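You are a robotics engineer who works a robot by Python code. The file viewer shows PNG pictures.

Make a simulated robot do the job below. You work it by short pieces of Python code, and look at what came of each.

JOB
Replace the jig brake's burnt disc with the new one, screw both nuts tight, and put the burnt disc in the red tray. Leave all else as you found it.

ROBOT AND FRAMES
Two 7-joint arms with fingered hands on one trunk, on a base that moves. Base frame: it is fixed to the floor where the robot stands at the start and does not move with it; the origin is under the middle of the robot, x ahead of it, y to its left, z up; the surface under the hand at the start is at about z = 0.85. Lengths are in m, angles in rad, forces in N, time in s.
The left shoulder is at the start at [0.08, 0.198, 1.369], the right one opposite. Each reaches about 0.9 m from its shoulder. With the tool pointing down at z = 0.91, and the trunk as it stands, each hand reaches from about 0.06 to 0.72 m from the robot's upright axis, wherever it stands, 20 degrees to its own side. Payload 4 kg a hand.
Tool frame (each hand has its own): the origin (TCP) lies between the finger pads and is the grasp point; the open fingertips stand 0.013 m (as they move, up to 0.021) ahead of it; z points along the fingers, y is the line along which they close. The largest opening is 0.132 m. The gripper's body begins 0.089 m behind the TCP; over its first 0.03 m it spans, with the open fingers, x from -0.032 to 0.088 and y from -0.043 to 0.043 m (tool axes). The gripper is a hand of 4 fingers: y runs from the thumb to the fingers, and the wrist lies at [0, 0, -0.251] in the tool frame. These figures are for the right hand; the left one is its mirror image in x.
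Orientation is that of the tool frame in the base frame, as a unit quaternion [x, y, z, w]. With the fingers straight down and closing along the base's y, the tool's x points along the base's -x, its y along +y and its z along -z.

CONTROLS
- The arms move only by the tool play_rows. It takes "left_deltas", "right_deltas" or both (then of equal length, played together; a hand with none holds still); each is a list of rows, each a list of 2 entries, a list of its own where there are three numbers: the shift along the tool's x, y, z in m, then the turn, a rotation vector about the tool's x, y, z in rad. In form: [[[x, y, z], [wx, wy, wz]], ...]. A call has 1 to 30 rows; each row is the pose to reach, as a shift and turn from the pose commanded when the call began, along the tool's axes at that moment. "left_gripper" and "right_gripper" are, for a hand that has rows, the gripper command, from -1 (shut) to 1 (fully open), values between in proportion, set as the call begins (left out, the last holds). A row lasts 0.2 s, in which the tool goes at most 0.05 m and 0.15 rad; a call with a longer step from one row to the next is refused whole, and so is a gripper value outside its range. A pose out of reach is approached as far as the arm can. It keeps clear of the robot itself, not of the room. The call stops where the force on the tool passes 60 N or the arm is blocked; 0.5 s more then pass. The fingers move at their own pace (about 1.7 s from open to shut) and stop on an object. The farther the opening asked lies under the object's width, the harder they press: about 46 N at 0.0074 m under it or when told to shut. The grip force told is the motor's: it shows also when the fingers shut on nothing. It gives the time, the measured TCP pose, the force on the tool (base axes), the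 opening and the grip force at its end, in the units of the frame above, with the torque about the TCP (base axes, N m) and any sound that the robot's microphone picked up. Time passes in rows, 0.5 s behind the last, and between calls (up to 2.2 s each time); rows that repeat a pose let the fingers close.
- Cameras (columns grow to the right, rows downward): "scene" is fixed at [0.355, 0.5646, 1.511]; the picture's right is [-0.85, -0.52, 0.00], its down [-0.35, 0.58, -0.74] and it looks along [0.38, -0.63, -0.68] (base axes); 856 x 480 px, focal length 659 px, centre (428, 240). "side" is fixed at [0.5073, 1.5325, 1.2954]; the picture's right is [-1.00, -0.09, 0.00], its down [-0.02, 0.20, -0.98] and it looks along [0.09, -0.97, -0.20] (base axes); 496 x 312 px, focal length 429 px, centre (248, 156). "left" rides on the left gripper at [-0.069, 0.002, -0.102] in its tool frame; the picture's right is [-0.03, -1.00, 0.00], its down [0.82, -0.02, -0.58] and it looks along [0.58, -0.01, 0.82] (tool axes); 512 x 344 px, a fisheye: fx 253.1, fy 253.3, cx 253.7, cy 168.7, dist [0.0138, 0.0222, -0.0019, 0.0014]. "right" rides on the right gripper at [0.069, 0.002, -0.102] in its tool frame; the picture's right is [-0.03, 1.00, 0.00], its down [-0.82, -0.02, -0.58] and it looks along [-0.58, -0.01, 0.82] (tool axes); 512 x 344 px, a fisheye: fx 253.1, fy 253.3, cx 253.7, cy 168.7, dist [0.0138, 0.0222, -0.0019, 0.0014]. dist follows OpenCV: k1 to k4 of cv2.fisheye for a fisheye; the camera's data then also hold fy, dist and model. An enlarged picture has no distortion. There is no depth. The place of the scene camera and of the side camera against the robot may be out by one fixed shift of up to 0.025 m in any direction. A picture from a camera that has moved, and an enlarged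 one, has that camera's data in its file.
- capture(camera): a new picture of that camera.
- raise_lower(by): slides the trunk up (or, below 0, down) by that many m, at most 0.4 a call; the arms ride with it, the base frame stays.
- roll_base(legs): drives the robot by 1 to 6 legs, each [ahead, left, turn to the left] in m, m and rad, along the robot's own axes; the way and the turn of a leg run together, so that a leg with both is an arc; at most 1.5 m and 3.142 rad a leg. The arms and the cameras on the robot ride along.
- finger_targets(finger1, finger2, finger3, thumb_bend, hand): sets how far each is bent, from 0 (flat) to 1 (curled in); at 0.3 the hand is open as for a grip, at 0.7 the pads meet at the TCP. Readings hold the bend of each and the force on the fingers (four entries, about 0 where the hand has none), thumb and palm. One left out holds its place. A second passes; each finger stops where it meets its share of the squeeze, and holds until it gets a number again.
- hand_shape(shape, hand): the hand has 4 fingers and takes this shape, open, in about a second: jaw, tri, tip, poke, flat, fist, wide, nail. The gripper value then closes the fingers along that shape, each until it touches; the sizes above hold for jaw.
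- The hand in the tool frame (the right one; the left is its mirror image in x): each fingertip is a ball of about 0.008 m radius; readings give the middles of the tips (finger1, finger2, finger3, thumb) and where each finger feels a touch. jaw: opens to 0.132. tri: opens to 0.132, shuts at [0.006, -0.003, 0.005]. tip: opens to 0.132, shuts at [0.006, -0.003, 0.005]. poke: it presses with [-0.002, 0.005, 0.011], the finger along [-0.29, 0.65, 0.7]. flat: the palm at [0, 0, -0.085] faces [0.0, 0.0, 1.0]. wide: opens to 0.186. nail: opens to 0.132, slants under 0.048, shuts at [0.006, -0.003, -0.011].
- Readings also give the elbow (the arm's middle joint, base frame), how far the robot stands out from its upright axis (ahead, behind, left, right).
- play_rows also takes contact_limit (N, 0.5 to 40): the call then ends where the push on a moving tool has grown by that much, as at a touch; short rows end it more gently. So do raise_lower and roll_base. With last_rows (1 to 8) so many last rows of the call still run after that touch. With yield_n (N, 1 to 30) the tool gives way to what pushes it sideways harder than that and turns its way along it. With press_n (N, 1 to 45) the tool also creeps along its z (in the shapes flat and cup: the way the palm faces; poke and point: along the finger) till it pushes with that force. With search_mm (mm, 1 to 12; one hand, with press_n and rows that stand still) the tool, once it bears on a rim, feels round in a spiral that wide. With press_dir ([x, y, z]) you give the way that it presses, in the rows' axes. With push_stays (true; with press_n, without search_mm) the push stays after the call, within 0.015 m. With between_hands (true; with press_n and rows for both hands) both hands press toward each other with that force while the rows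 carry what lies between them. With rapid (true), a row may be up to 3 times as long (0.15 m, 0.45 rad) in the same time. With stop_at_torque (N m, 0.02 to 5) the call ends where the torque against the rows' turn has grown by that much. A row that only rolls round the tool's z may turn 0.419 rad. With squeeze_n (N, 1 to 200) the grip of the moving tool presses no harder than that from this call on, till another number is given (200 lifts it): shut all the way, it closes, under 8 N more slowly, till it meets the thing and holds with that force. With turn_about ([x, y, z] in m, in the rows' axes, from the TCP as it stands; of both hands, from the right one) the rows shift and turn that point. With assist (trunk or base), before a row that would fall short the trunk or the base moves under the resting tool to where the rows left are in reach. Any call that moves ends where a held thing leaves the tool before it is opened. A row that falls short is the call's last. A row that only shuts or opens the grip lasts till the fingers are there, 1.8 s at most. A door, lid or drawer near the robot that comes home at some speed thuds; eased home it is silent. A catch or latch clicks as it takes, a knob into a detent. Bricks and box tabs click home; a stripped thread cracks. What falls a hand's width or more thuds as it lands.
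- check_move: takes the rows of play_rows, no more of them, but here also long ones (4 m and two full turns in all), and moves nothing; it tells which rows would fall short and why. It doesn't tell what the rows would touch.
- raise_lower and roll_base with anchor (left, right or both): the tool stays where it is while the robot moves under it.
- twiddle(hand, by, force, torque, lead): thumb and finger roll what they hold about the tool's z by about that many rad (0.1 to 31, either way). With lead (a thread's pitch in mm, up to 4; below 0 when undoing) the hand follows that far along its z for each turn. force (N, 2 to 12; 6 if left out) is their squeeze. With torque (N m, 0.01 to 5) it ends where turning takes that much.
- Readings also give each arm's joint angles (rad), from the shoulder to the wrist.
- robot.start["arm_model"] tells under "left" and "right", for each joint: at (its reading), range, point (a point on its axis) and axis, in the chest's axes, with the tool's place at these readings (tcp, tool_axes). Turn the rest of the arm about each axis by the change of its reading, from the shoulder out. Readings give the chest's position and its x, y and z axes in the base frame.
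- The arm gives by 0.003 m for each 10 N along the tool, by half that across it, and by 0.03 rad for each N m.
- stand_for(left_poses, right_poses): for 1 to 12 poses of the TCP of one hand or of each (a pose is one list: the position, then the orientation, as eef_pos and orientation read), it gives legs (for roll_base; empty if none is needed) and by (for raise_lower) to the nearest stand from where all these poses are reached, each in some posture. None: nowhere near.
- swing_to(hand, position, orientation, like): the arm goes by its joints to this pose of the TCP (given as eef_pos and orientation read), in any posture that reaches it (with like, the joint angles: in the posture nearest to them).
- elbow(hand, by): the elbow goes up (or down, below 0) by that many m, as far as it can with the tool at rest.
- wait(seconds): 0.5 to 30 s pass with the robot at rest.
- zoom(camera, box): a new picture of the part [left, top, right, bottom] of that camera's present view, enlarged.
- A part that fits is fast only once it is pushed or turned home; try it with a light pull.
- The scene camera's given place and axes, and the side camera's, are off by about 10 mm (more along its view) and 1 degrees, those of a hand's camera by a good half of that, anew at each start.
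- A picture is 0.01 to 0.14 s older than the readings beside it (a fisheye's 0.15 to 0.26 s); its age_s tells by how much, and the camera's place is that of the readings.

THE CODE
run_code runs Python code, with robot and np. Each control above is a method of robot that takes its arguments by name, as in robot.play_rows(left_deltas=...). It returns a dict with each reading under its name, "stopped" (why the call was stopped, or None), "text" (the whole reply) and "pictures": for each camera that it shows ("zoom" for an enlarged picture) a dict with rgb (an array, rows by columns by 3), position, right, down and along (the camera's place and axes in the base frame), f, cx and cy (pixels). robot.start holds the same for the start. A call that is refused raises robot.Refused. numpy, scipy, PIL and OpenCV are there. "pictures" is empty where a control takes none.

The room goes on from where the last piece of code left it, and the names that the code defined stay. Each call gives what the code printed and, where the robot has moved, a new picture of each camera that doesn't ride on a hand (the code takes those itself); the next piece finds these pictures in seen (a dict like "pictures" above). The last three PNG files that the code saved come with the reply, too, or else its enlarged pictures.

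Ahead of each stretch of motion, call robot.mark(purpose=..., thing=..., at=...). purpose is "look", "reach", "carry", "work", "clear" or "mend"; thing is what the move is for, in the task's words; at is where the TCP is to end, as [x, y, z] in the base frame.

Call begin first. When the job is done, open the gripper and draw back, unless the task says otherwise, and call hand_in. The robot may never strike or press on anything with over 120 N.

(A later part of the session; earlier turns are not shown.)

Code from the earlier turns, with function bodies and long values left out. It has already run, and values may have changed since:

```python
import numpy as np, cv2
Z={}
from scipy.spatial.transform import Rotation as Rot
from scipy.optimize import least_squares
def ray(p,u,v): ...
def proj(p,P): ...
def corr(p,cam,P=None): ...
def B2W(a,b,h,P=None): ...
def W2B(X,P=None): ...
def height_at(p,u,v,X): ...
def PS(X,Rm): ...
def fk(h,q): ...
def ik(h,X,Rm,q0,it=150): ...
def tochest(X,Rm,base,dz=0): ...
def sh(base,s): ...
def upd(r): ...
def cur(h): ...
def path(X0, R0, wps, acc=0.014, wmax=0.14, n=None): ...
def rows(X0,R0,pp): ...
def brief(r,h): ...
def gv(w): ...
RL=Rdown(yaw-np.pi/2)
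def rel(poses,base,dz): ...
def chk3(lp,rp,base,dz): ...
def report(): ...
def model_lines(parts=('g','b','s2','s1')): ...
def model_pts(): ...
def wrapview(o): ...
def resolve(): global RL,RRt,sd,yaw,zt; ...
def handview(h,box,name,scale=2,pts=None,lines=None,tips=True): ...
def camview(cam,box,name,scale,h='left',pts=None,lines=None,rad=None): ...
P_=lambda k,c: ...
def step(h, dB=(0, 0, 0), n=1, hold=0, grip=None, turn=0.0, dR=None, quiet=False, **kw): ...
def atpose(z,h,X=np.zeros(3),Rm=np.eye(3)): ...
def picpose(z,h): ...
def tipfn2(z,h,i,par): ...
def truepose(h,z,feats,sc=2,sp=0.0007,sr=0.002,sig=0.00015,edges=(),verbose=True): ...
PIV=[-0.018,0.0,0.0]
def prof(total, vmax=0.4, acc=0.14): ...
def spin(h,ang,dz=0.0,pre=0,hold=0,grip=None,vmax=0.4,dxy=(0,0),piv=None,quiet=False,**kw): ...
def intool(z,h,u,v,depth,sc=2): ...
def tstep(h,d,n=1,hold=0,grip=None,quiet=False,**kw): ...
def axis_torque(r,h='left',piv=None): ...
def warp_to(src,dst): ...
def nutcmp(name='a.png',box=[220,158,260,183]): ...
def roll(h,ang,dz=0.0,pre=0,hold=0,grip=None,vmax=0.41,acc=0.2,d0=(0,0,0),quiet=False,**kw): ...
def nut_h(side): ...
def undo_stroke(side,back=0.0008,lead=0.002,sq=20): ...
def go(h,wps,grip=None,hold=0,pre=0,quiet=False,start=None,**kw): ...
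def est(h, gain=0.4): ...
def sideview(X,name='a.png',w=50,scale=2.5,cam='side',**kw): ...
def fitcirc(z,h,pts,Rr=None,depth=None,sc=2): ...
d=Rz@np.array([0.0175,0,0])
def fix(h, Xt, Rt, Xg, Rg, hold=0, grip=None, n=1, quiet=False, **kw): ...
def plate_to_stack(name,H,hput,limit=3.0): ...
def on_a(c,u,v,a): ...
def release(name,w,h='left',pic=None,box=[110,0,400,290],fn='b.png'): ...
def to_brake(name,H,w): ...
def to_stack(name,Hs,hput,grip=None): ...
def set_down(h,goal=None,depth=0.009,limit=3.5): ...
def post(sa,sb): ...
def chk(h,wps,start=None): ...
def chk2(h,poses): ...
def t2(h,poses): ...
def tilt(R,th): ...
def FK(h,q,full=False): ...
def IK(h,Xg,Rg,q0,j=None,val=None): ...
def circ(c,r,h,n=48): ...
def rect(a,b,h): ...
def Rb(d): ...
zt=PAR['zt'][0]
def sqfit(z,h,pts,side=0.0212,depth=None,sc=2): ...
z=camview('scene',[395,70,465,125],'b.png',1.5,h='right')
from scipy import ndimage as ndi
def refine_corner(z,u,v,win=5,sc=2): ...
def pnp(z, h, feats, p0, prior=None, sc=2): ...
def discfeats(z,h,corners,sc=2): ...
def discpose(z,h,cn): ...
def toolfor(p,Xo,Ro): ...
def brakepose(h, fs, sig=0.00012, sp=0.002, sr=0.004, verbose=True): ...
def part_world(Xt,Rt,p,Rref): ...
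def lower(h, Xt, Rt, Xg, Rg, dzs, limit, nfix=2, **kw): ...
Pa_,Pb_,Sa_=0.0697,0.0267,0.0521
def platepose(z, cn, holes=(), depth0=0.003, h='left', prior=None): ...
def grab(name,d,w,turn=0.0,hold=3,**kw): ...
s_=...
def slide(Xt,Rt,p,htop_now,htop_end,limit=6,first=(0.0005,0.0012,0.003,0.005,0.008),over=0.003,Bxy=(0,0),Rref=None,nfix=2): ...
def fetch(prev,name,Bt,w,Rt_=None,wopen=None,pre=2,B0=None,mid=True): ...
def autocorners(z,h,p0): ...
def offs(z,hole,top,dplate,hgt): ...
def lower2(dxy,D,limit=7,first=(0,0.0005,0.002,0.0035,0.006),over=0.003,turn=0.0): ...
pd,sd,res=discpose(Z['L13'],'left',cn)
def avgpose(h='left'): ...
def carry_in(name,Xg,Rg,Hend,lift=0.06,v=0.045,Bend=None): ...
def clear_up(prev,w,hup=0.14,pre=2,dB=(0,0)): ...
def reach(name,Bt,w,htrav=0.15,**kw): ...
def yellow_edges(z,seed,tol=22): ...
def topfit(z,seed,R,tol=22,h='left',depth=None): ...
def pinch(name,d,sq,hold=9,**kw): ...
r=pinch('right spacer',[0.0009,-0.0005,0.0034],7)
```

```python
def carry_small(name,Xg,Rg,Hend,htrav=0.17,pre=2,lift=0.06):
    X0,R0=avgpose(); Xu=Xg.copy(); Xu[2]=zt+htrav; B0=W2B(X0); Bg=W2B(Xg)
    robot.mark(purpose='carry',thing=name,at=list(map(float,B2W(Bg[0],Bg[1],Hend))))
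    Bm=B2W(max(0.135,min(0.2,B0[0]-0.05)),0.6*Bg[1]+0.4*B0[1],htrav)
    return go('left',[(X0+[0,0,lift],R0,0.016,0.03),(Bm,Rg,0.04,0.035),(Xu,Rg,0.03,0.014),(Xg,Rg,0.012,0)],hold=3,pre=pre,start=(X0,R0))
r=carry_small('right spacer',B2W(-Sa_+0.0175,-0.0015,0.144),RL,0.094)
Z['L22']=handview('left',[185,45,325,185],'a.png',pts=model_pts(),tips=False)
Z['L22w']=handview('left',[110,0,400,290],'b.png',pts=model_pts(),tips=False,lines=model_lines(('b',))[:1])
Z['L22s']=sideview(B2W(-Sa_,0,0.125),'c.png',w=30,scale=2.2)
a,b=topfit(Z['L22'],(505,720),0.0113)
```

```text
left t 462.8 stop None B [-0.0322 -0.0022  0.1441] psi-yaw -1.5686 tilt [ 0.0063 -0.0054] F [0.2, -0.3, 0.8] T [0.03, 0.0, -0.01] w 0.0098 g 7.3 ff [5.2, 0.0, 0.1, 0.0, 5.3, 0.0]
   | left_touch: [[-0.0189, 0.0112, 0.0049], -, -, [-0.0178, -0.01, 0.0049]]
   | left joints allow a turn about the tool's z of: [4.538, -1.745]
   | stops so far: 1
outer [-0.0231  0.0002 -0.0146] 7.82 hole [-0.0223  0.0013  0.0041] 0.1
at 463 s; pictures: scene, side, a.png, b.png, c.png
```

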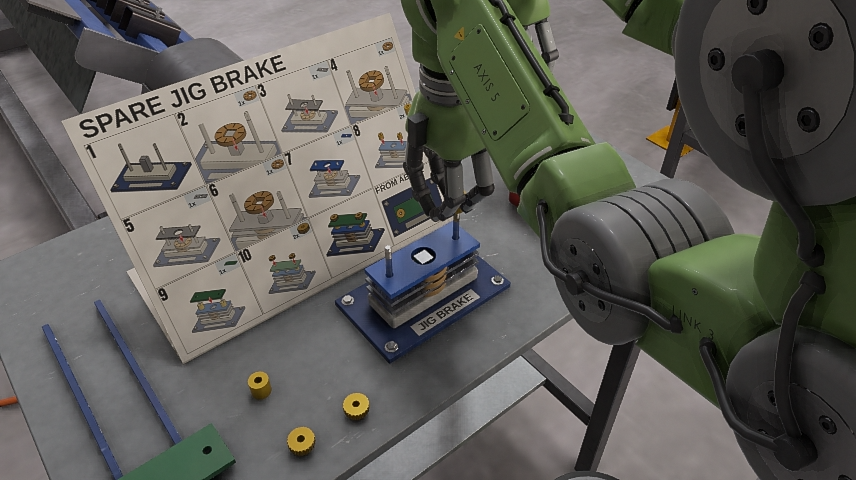

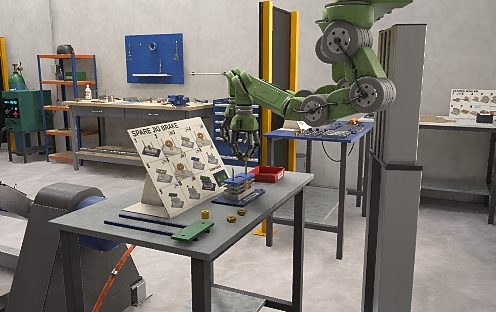

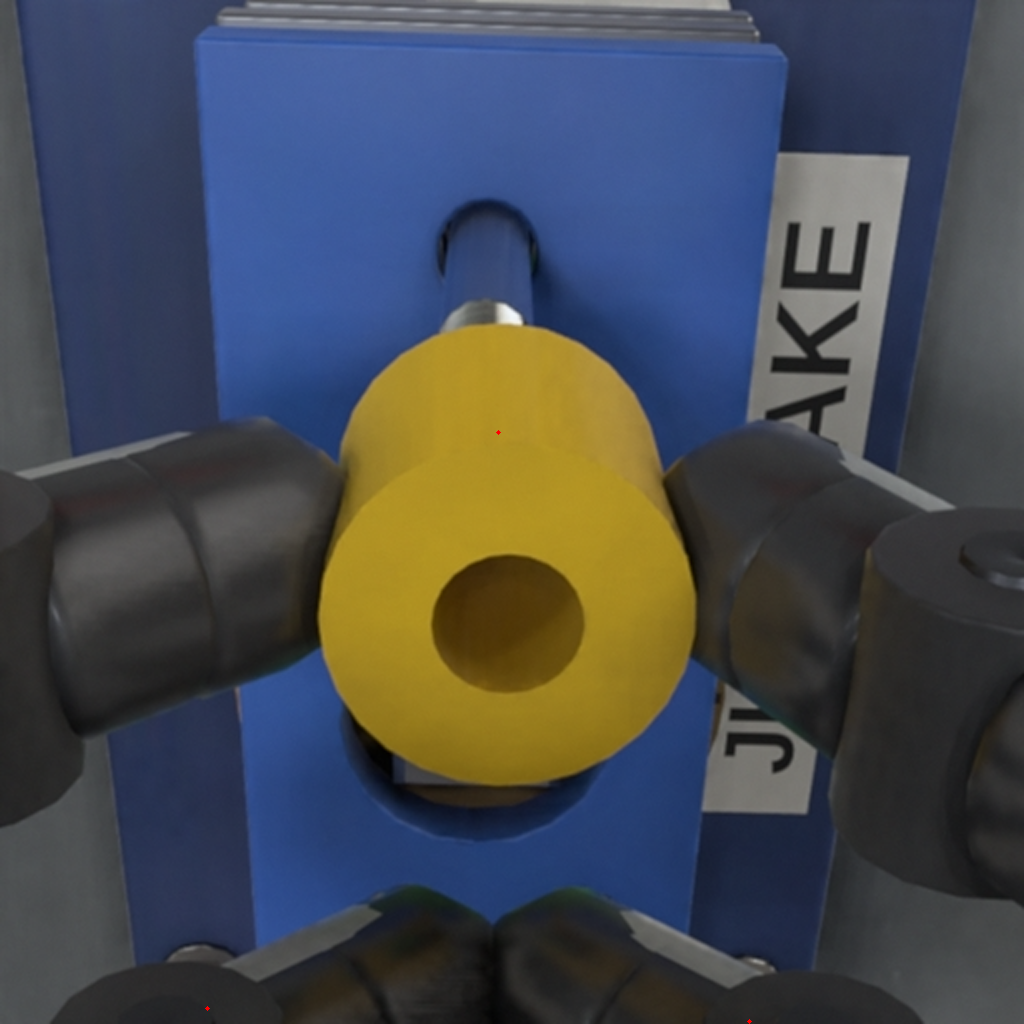

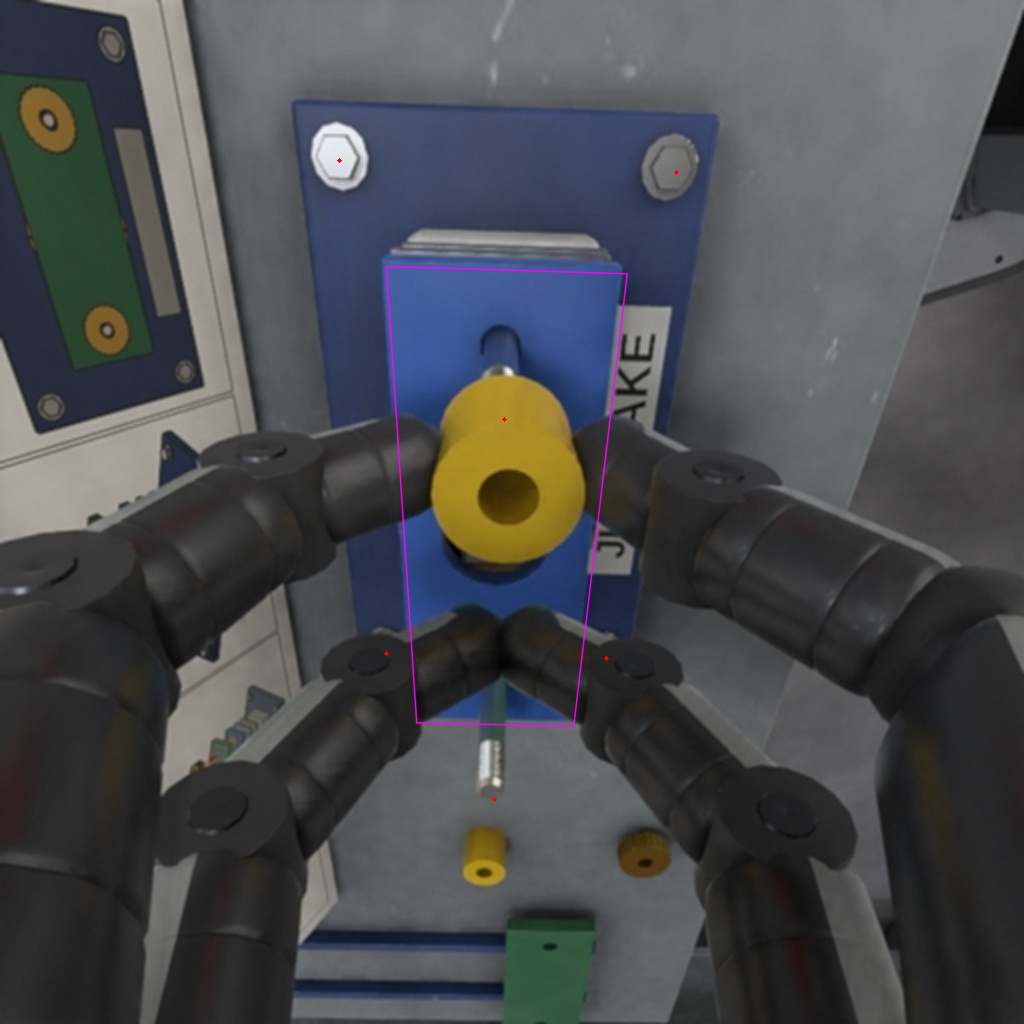

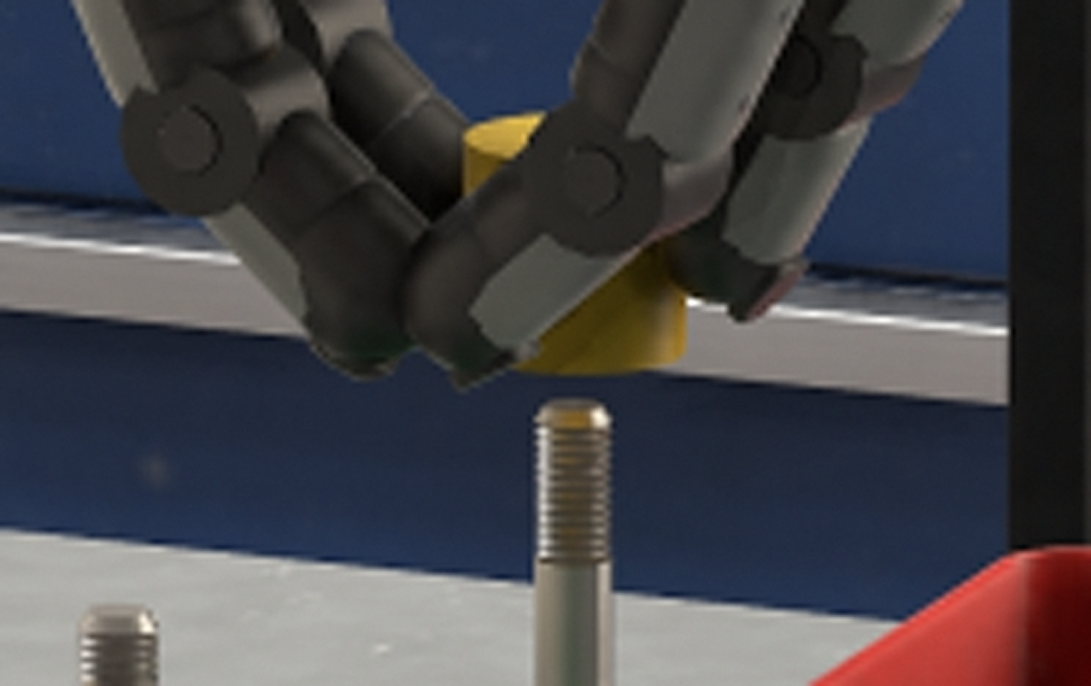

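```python
def ymask(z,seed,thr=0.45):
    im=cv2.GaussianBlur(np.ascontiguousarray(z['rgb']).astype(np.uint8),(3,3),0).astype(float)
    y=(np.minimum(im[...,0],im[...,1]*1.3)-im[...,2]); u,v=int(seed[0]/2),int(seed[1]/2); m=y>thr*y[v-2:v+3,u-2:u+3].mean()
    lab,_=ndi.label(m); f=ndi.binary_fill_holes(lab==lab[v,u])
    cs,_=cv2.findContours(f.astype(np.uint8),cv2.RETR_EXTERNAL,cv2.CHAIN_APPROX_NONE); c=max(cs,key=len)[:,0,:].astype(float)+0.5
    d=c-c.mean(0); return (c+0.5*d/np.linalg.norm(d,axis=1)[:,None])*2
def cylfit(z,seed,R,H,Rh,depth0,sd=0.0004,tol=22,h='left',wid=110):
    sil=ymask(z,seed); _,hole=yellow_edges(z,seed,tol); uc=hole[:,0].mean(); vc=hole[:,1].mean()
    c=atpose(z,h); mk=lambda P:[ray(c,u/2,v/2) for u,v in P]
    far=mk(sil[(np.abs(sil[:,0]-uc)<wid)&(sil[:,1]>vc)][::3]); near=mk(sil[(np.abs(sil[:,0]-uc)<wid)&(sil[:,1]<vc)][::3]); ho=mk(hole[::3])
    def rad(rs,C,n): return np.array([np.linalg.norm(o+d*np.dot(C-o,n)/np.dot(d,n)-C) for o,d in rs])
    def rr(p):
        n=Rot.from_rotvec([p[3],p[4],0]).as_matrix()[:,2]; C=p[:3]
        return np.r_[(rad(far,C,n)-R)/1e-4,(rad(near,C+H*n,n)-R)/1e-4,(rad(ho,C,n)-p[5])/1e-4,(p[2]-depth0)/sd*3,(p[5]-Rh)/2e-4]
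    s=least_squares(rr,[-0.018,0,depth0,0,0,Rh],x_scale=0.001); p=s.x
    print('cyl',p,'res',np.abs(s.fun[:-2]).max().round(1)/10); return np.r_[p[:5],0]
p0=cylfit(Z['L21'],(525,715),0.0113,0.023,0.0047,-0.0039)
ps=cylfit(Z['L22'],(505,720),0.0113,0.023,0.0047,-0.0039)
w=Z['L22w']
Xt,Rt=brakepose('left',[(w,P_('bolt','FR'),337,156),(w,P_('bolt','NR'),671,166),(w,P_('stud','L'),490,789),(Z['L22'],B2W(-Sa_,0,0.074),488,250)],sp=0.001,sr=0.002)
Xo,Ro=part_world(Xt,Rt,ps,RL); print('bottom',W2B(Xo+Ro@[0,0,0.023])-[-Sa_,0,0])
c=corr(Z['L22s'],'side'); print('side px: bottom',proj(c,Xo+Ro@[0,0,0.023])*2.2,'top',proj(c,Xo)*2.2,'stud',proj(c,B2W(-Sa_,0,0.1203))*2.2)
```

```text
cyl [-0.0172  0.0018 -0.0036 -0.0014  0.0255  0.0046] res 0.12
cyl [-0.0171  0.0011 -0.0038 -0.0213 -0.0004  0.0046] res 0.13
corr [-0.6979  0.5521  2.5722 -0.2617  0.6253 -1.4311] res mm [0.11 0.14 0.02 0.04]
part B [-0.049  -0.002   0.1505] rot err (tool axes) [-0.0285 -0.0038 -0.0008]
bottom [ 0.0031 -0.0014  0.1275]
side px: bottom [[574.2534 345.2129]] top [[579.8888 125.3267]] stud [[574.7651 407.5595]]
at 463 s; pictures: none, as the robot has not moved
```

```python
def aim(Xt,Rt,p,H,Bgoal,gain=0.8,bias=(0,0)):
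    # tool pose that stands the part upright with its lower end over Bgoal, at its present height
    Ro=Rt@Rot.from_rotvec(p[3:]).as_matrix(); n=Ro[:,2]; ax=np.cross(n,[0,0,-1.0])*gain
    Rg=Rot.from_rotvec(ax).as_matrix()@Rt; q=p[:3]+Rot.from_rotvec(p[3:]).as_matrix()@[0,0,H]
    Xb=Xt+Rt@q; G=B2W(Bgoal[0]+bias[0],Bgoal[1]+bias[1],W2B(Xb)[2]); return G-Rg@q,Rg,W2B(Xb)[2]
Xg,Rg,hb=aim(Xt,Rt,ps,0.023,(-Sa_,0),bias=(0.0002,0)); hb=0.1265; D=hb-0.074
dzs=[0.0008,0.002,0.0035,0.005,0.0065,0.008,0.012,0.017,0.0205,0.0225,0.025]+list(np.linspace(0.025,D-0.004,6)[1:])+list(np.arange(D-0.002,D+0.0031,0.0015))
r=lower('left',Xt,Rt,Xg,Rg,dzs,3.5,nfix=2)
Z['L23']=handview('left',[185,45,325,185],'a.png',pts=model_pts(),tips=False)
Z['L23s']=sideview(B2W(-Sa_,0,0.10),'c.png',w=40,scale=2.2)
```

```text
left t 465.7 stop stopped in row 12 (left hand): the force on the tool changed by as much as was asked; the commanded pose now lies on the row's line, as far along as the tool got B [-0.0351  0.0006  0.1228] psi-yaw -1.5658 tilt [-0.0158  0.0084] F [-0.1, 0.4, -0.4] T [0.02, -0.02, -0.01] w 0.0099 g 7.0 ff [5.4, 0.0, 0.0, 0.0, 5.6, 0.0]
   | left_touch: [[-0.0194, 0.0125, 0.0056], -, -, [-0.0179, -0.0093, 0.0049]]
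   | left joints allow a turn about the tool's z of: [4.538, -1.92]
   | stops so far: 1
   | stopped in row 12 (left hand): the force on the tool changed by as much as was asked; the commanded pose now lies on the row's line, as far along as the tool got
at 466 s; pictures: scene, side, a.png, c.png
```

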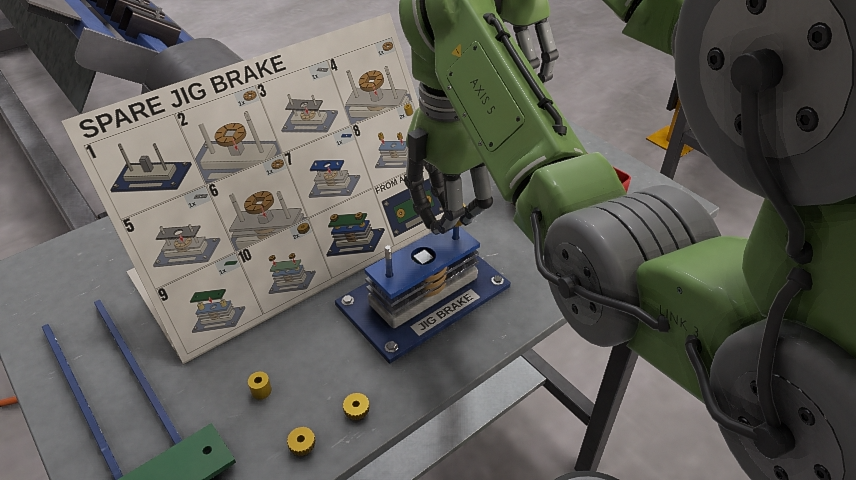

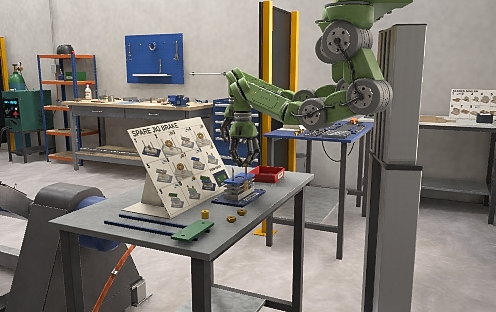

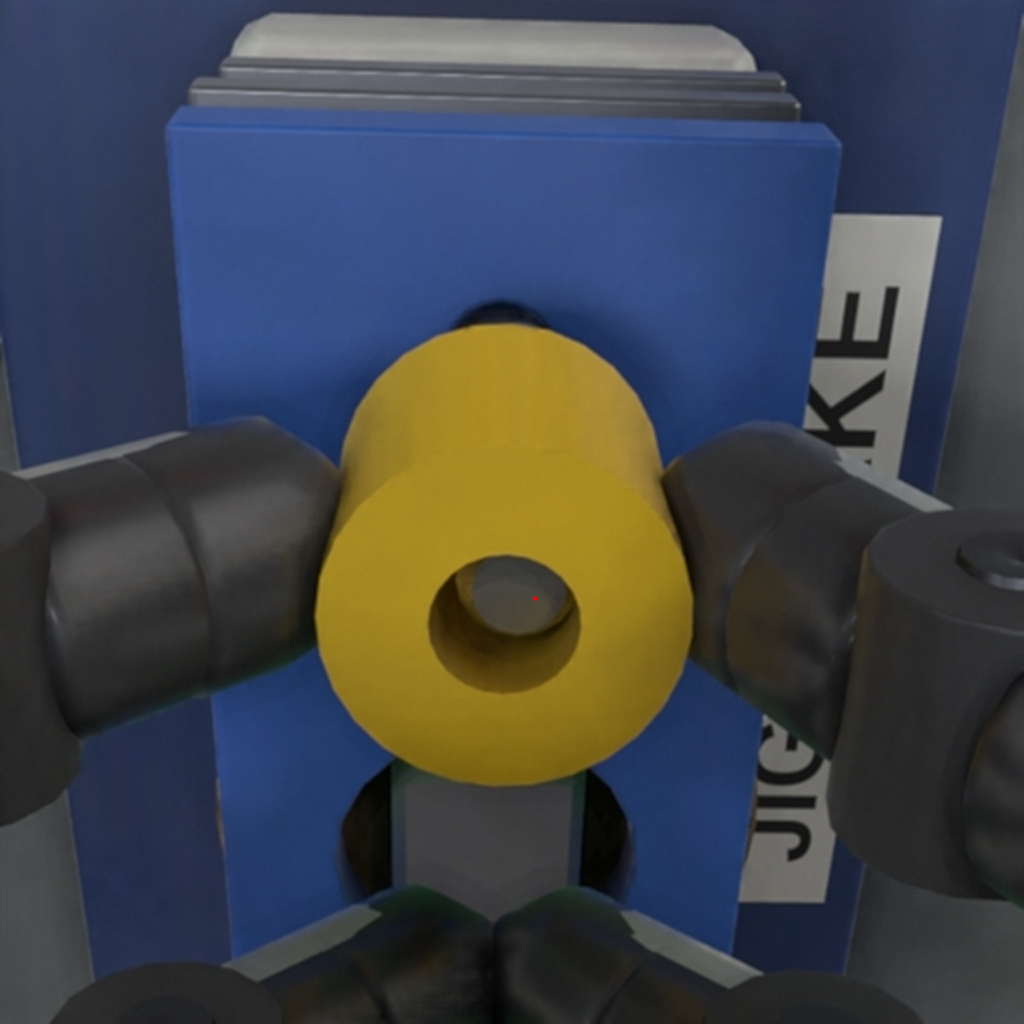

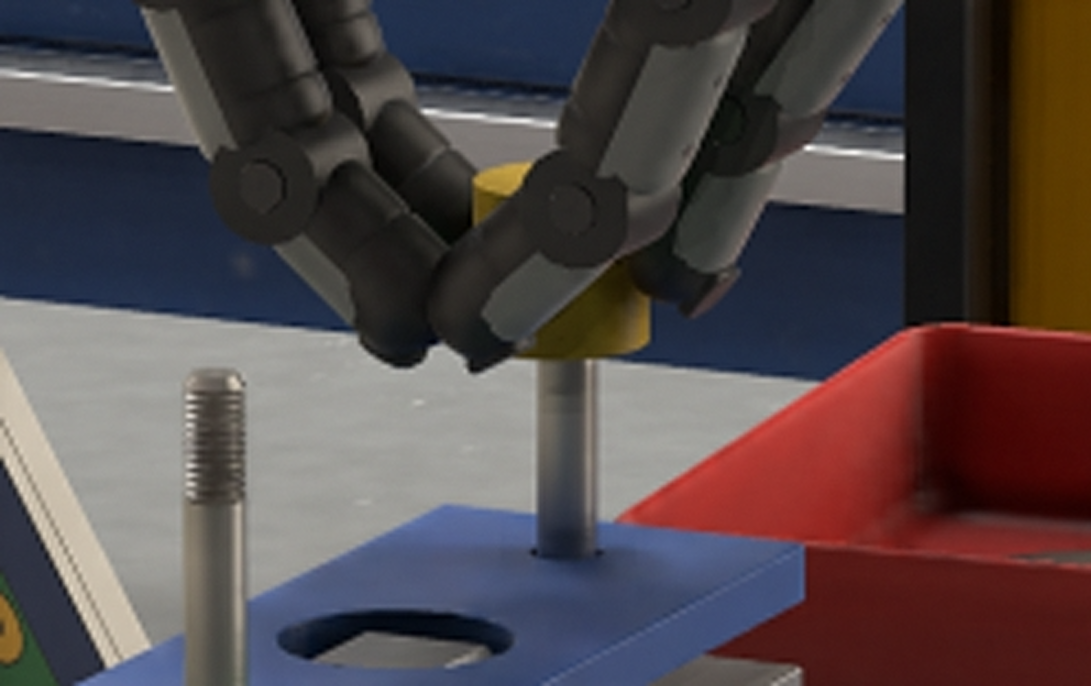

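```python
ps=cylfit(Z['L23'],(505,730),0.0113,0.023,0.0047,-0.0039)
z=Z['L23']; s_,res=fitcirc(z,'left',[(469,585),(567,592),(518,634),(483,620),(552,622)],Rr=0.0031); print(s_,res)
c=corr(Z['L23s'],'side'); d=B2W(-Sa_,0,0.1)-c['position']; d[2]=0; d/=np.linalg.norm(d)
print('bottom h',height_at(c,575/2.2,359/2.2,B2W(-Sa_,0,0.1)-0.0113*d),'top h',height_at(c,540/2.2,163/2.2,B2W(-Sa_,0,0.1)+0.0113*d),'left stud top',height_at(c,215/2.2,372/2.2,B2W(Sa_,0,0.1)))
for dep in (0.006,0.007,0.008):
    T=intool(z,'left',518,588,ps[2]+dep); A=ps[:3]+Rot.from_rotvec(ps[3:]).as_matrix()@[0,0,dep]; print(dep,(T-A)*1000)
```

```text
Traceback (most recent call last):
  File "code143", line 1, in <module>
    ps=cylfit(Z['L23'],(505,730),0.0113,0.023,0.0047,-0.0039)
  File "code141", line 8, in cylfit
    sil=ymask(z,seed); _,hole=yellow_edges(z,seed,tol); uc=hole[:,0].mean(); vc=hole[:,1].mean()
                                                           ~~~~^^^^^
TypeError: 'NoneType' object is not subscriptable
at 466 s; pictures: none, as the robot has not moved
```

```python
z=Z['L23']; s_,res=fitcirc(z,'left',[(469,585),(567,592),(518,634),(483,620),(552,622)],Rr=0.0031); print(s_,res)
c=corr(Z['L23s'],'side'); d=B2W(-Sa_,0,0.1)-c['position']; d[2]=0; d/=np.linalg.norm(d)
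print('bottom h',height_at(c,575/2.2,359/2.2,B2W(-Sa_,0,0.1)-0.0113*d),'top h',height_at(c,540/2.2,163/2.2,B2W(-Sa_,0,0.1)+0.0113*d),'left stud top',height_at(c,215/2.2,372/2.2,B2W(Sa_,0,0.1)))
ps[:3]=intool(z,'left',505,624,-0.0038); ps[3]=-0.012; ps[4]=-0.005
for dep in (0.006,0.007,0.008):
    T=intool(z,'left',518,588,ps[2]+dep); A=ps[:3]+Rot.from_rotvec(ps[3:]).as_matrix()@[0,0,dep]; print(dep,(T-A)*1000)
```

```text
[-0.0171  0.0004  0.0013] 2.9421300178404663e-05
bottom h 0.10343632128980496 top h 0.12505417136262886 left stud top 0.1207614799371558
0.006 [ 0.3926 -0.9462  0.0005]
0.007 [ 0.8527 -0.9851  0.0006]
0.008 [ 1.3128 -1.0239  0.0007]
at 466 s; pictures: none, as the robot has not moved
```

```python
r=lower2((0.0002,-0.0009),0.1038-0.074,limit=3.5,first=(-0.0003,0.0,0.0015,0.003,0.006),over=0.003)
Z['L24']=handview('left',[185,45,325,185],'a.png',pts=model_pts(),tips=False)
Z['L24s']=sideview(B2W(-Sa_,0,0.10),'c.png',w=40,scale=2.2)
```

```text
left t 469.2 stop stopped in row 13 (left hand): the force on the tool changed by as much as was asked; the commanded pose now lies on the row's line, as far along as the tool got B [-0.0364 -0.002   0.0915] psi-yaw -1.5686 tilt [-0.0186  0.0089] F [1.5, 1.6, 0.4] T [0.0, 0.01, -0.01] w 0.0098 g 7.1 ff [6.3, 0.0, 0.1, 0.0, 5.3, 0.0]
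   | left_touch: [[-0.0189, 0.0123, 0.0042], -, -, [-0.0186, -0.009, 0.0046]]
   | left joints allow a turn about the tool's z of: [4.538, -1.92]
   | stops so far: 1
   | stopped in row 13 (left hand): the force on the tool changed by as much as was asked; the commanded pose now lies on the row's line, as far along as the tool got
at 469 s; pictures: scene, side, a.png, c.png
```

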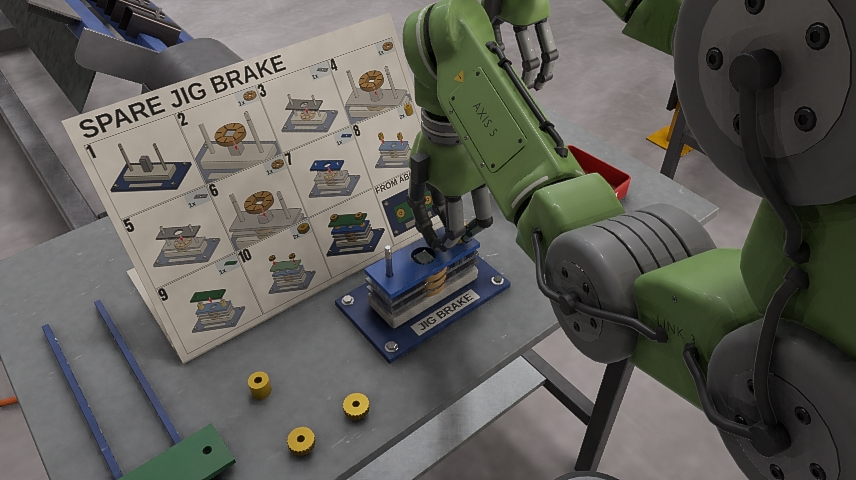

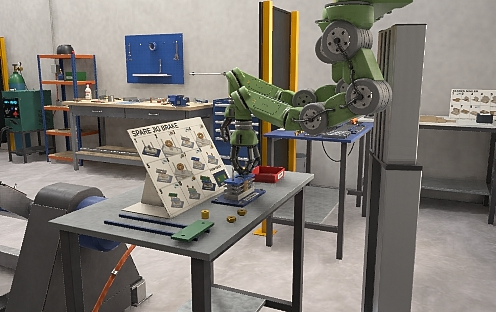

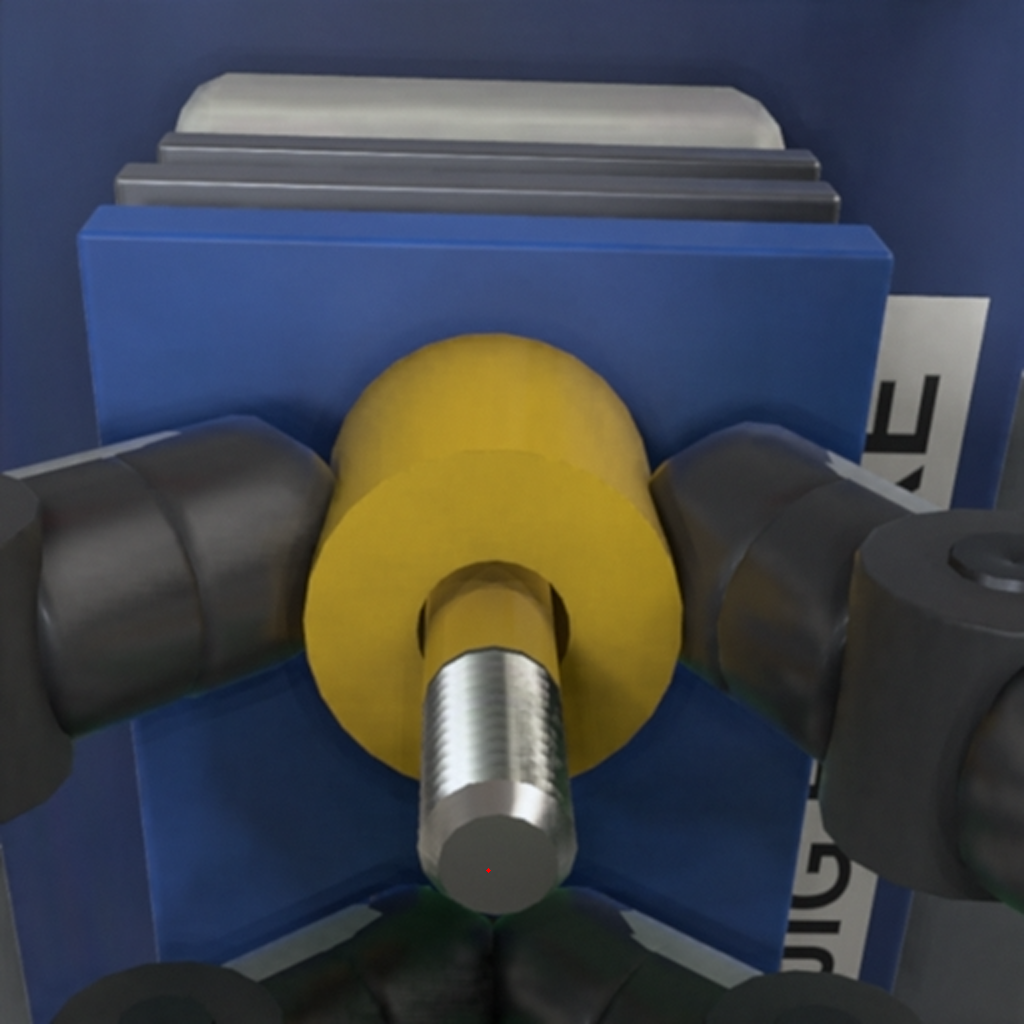

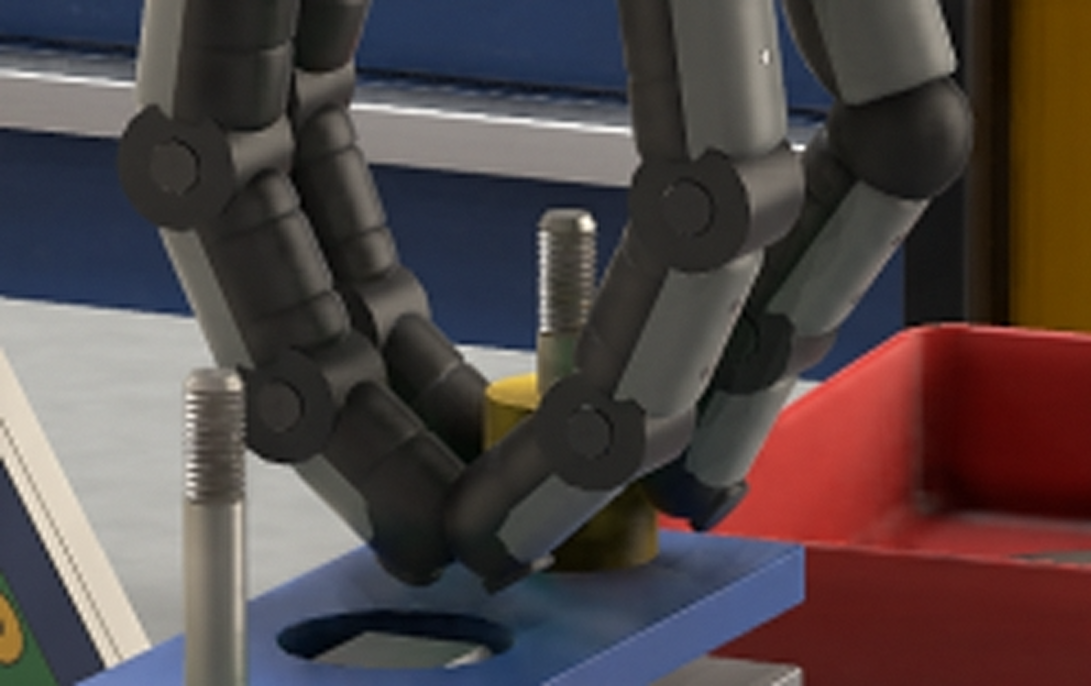

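```python
r=clear_up('right spacer',0.042,0.15,pre=2); brief(r,'left')
r=reach('left spacer',(0.2548,0.0040,0.0195),None,htrav=0.155)
Z['L25']=handview('left',[185,45,325,185],'a.png',pts=[])
Z['L25s']=sideview(B2W(0,0,0.095),'c.png',w=56,scale=2.2)
a,b=topfit(Z['L25'],(525,715),0.0113)
```

```text
left t 472.3 stop None B [-0.0345 -0.0019  0.1513] psi-yaw -1.5686 tilt [ 0.0028 -0.0005] F [-0.7, -0.3, 0.4] T [-0.05, 0.0, 0.0] w 0.0414 g 0.1 ff [0.0, 0.1, 0.0, 0.0, 0.1, 0.0]
   | left joints allow a turn about the tool's z of: [4.538, -1.745]
   | stops so far: 1
left t 476.0 stop None B [0.253  0.0057 0.0191] psi-yaw -1.5786 tilt [-0.0056  0.001 ] F [-0.1, 0.4, 0.4] T [0.0, 0.02, -0.06] w 0.0414 g 0.0 ff [0.1, 0.0, 0.1, 0.0, 0.0, 0.0]
   | left joints allow a turn about the tool's z of: [3.316, -2.793]
   | stops so far: 1
outer [-0.0161 -0.0011 -0.0026] 1.38 hole [-0.016  -0.0015  0.0048] 0.08
at 476 s; pictures: scene, side, a.png, c.png
```

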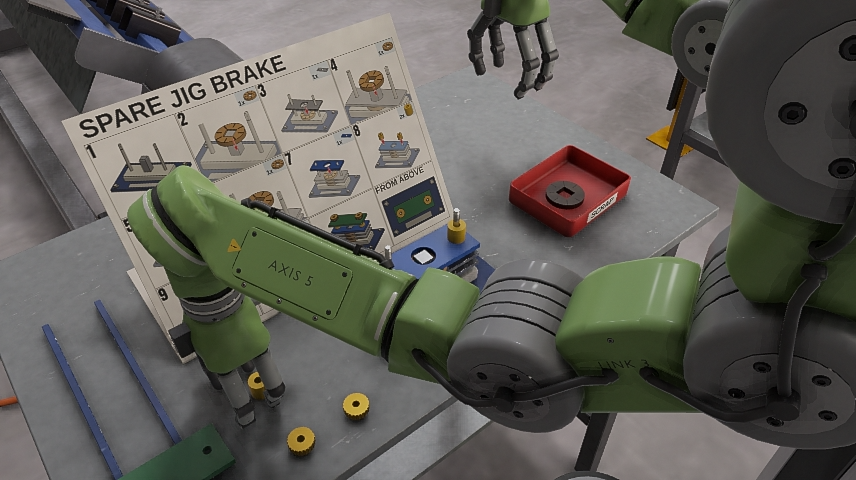

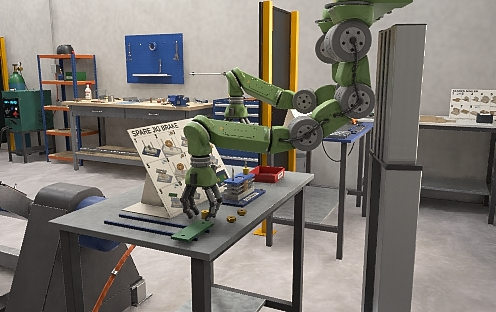

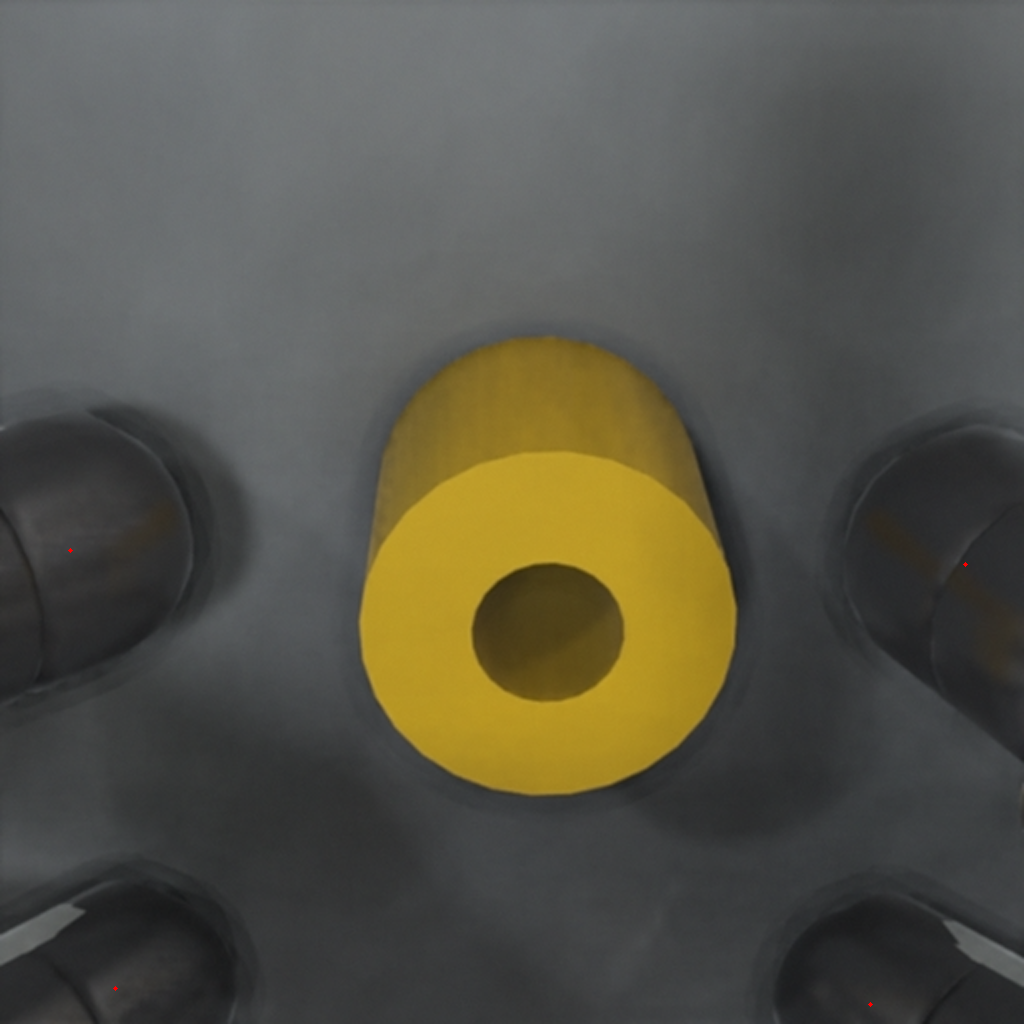

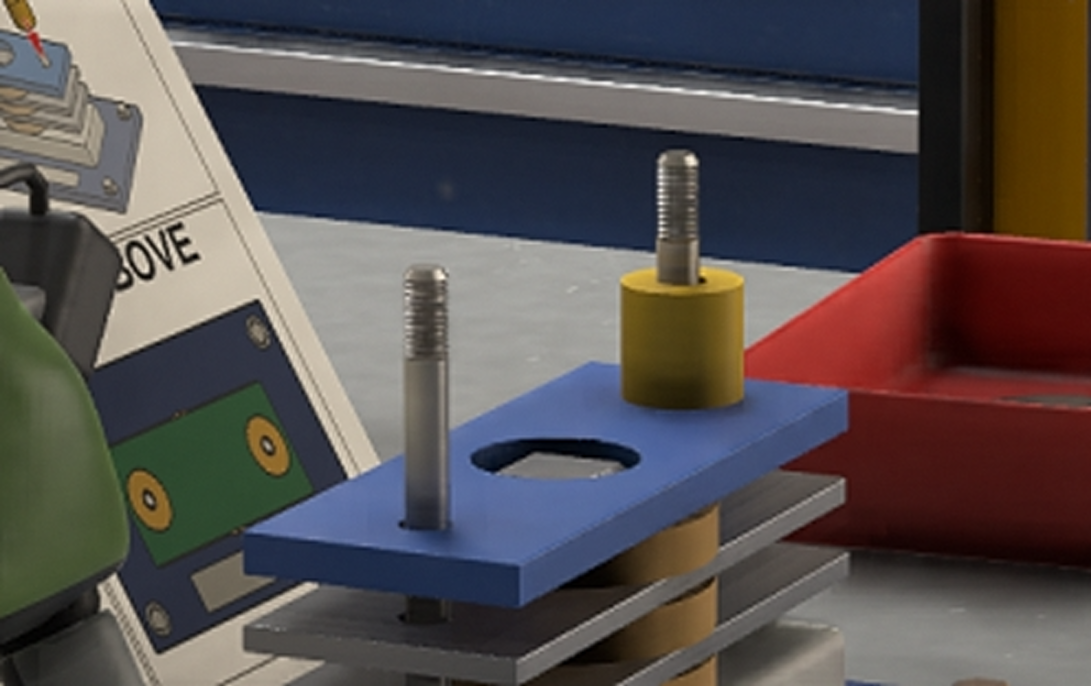

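```python
T=intool(Z['L25'],'left',548,632,-0.0037); print(T)
r=pinch('left spacer',[T[0]+0.0178,T[1]-0.0004,0.0],7,hold=10)
assert min(r['left_finger forces'][0],r['left_finger forces'][4])>1.5
Z['L26']=handview('left',[185,45,325,185],'a.png',pts=[])
a,b=topfit(Z['L26'],(515,715),0.0113,depth=-0.0037)
assert abs(b[0]+0.018)<0.002
r=carry_small('left spacer',B2W(Sa_-b[0],-0.0008,0.143),RL,0.094,pre=1)
Z['L27']=handview('left',[185,45,325,185],'a.png',pts=model_pts(),tips=False)
Z['L27w']=handview('left',[110,0,400,290],'b.png',pts=model_pts(),tips=False,lines=model_lines(('b',))[:1])
Z['L27s']=sideview(B2W(Sa_,0,0.125),'c.png',w=30,scale=2.2)
```

```text
[-0.0166 -0.0014 -0.0037]
left t 478.3 stop None B [0.2553 0.0048 0.0178] psi-yaw -1.5786 tilt [-0.0056  0.001 ] F [-0.4, 0.4, -0.2] T [0.05, -0.03, -0.02] w 0.0132 g 6.9 ff [4.8, 0.0, 0.0, 0.0, 4.8, 0.0]
   | left_touch: [[-0.0183, 0.0112, 0.0041], -, -, [-0.0182, -0.0106, 0.0035]]
   | left joints allow a turn about the tool's z of: [3.316, -2.793]
   | stops so far: 1
outer [-0.0203  0.001  -0.0052] 0.34 hole [-0.0196  0.0009  0.0048] 0.09
left t 482.2 stop None B [0.0712 0.     0.1447] psi-yaw -1.5658 tilt [ 0.0023 -0.0033] F [-1.1, -0.1, -0.3] T [0.01, 0.03, 0.0] w 0.0128 g 7.3 ff [4.7, 0.0, 0.0, 0.1, 4.8, 0.1]
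   | left_touch: [[-0.0198, 0.0109, 0.0044], -, -, [-0.0177, -0.01, 0.0034]]
   | left joints allow a turn about the tool's z of: [4.189, -2.094]
   | stops so far: 1
at 482 s; pictures: scene, side, a.png, b.png, c.png
```

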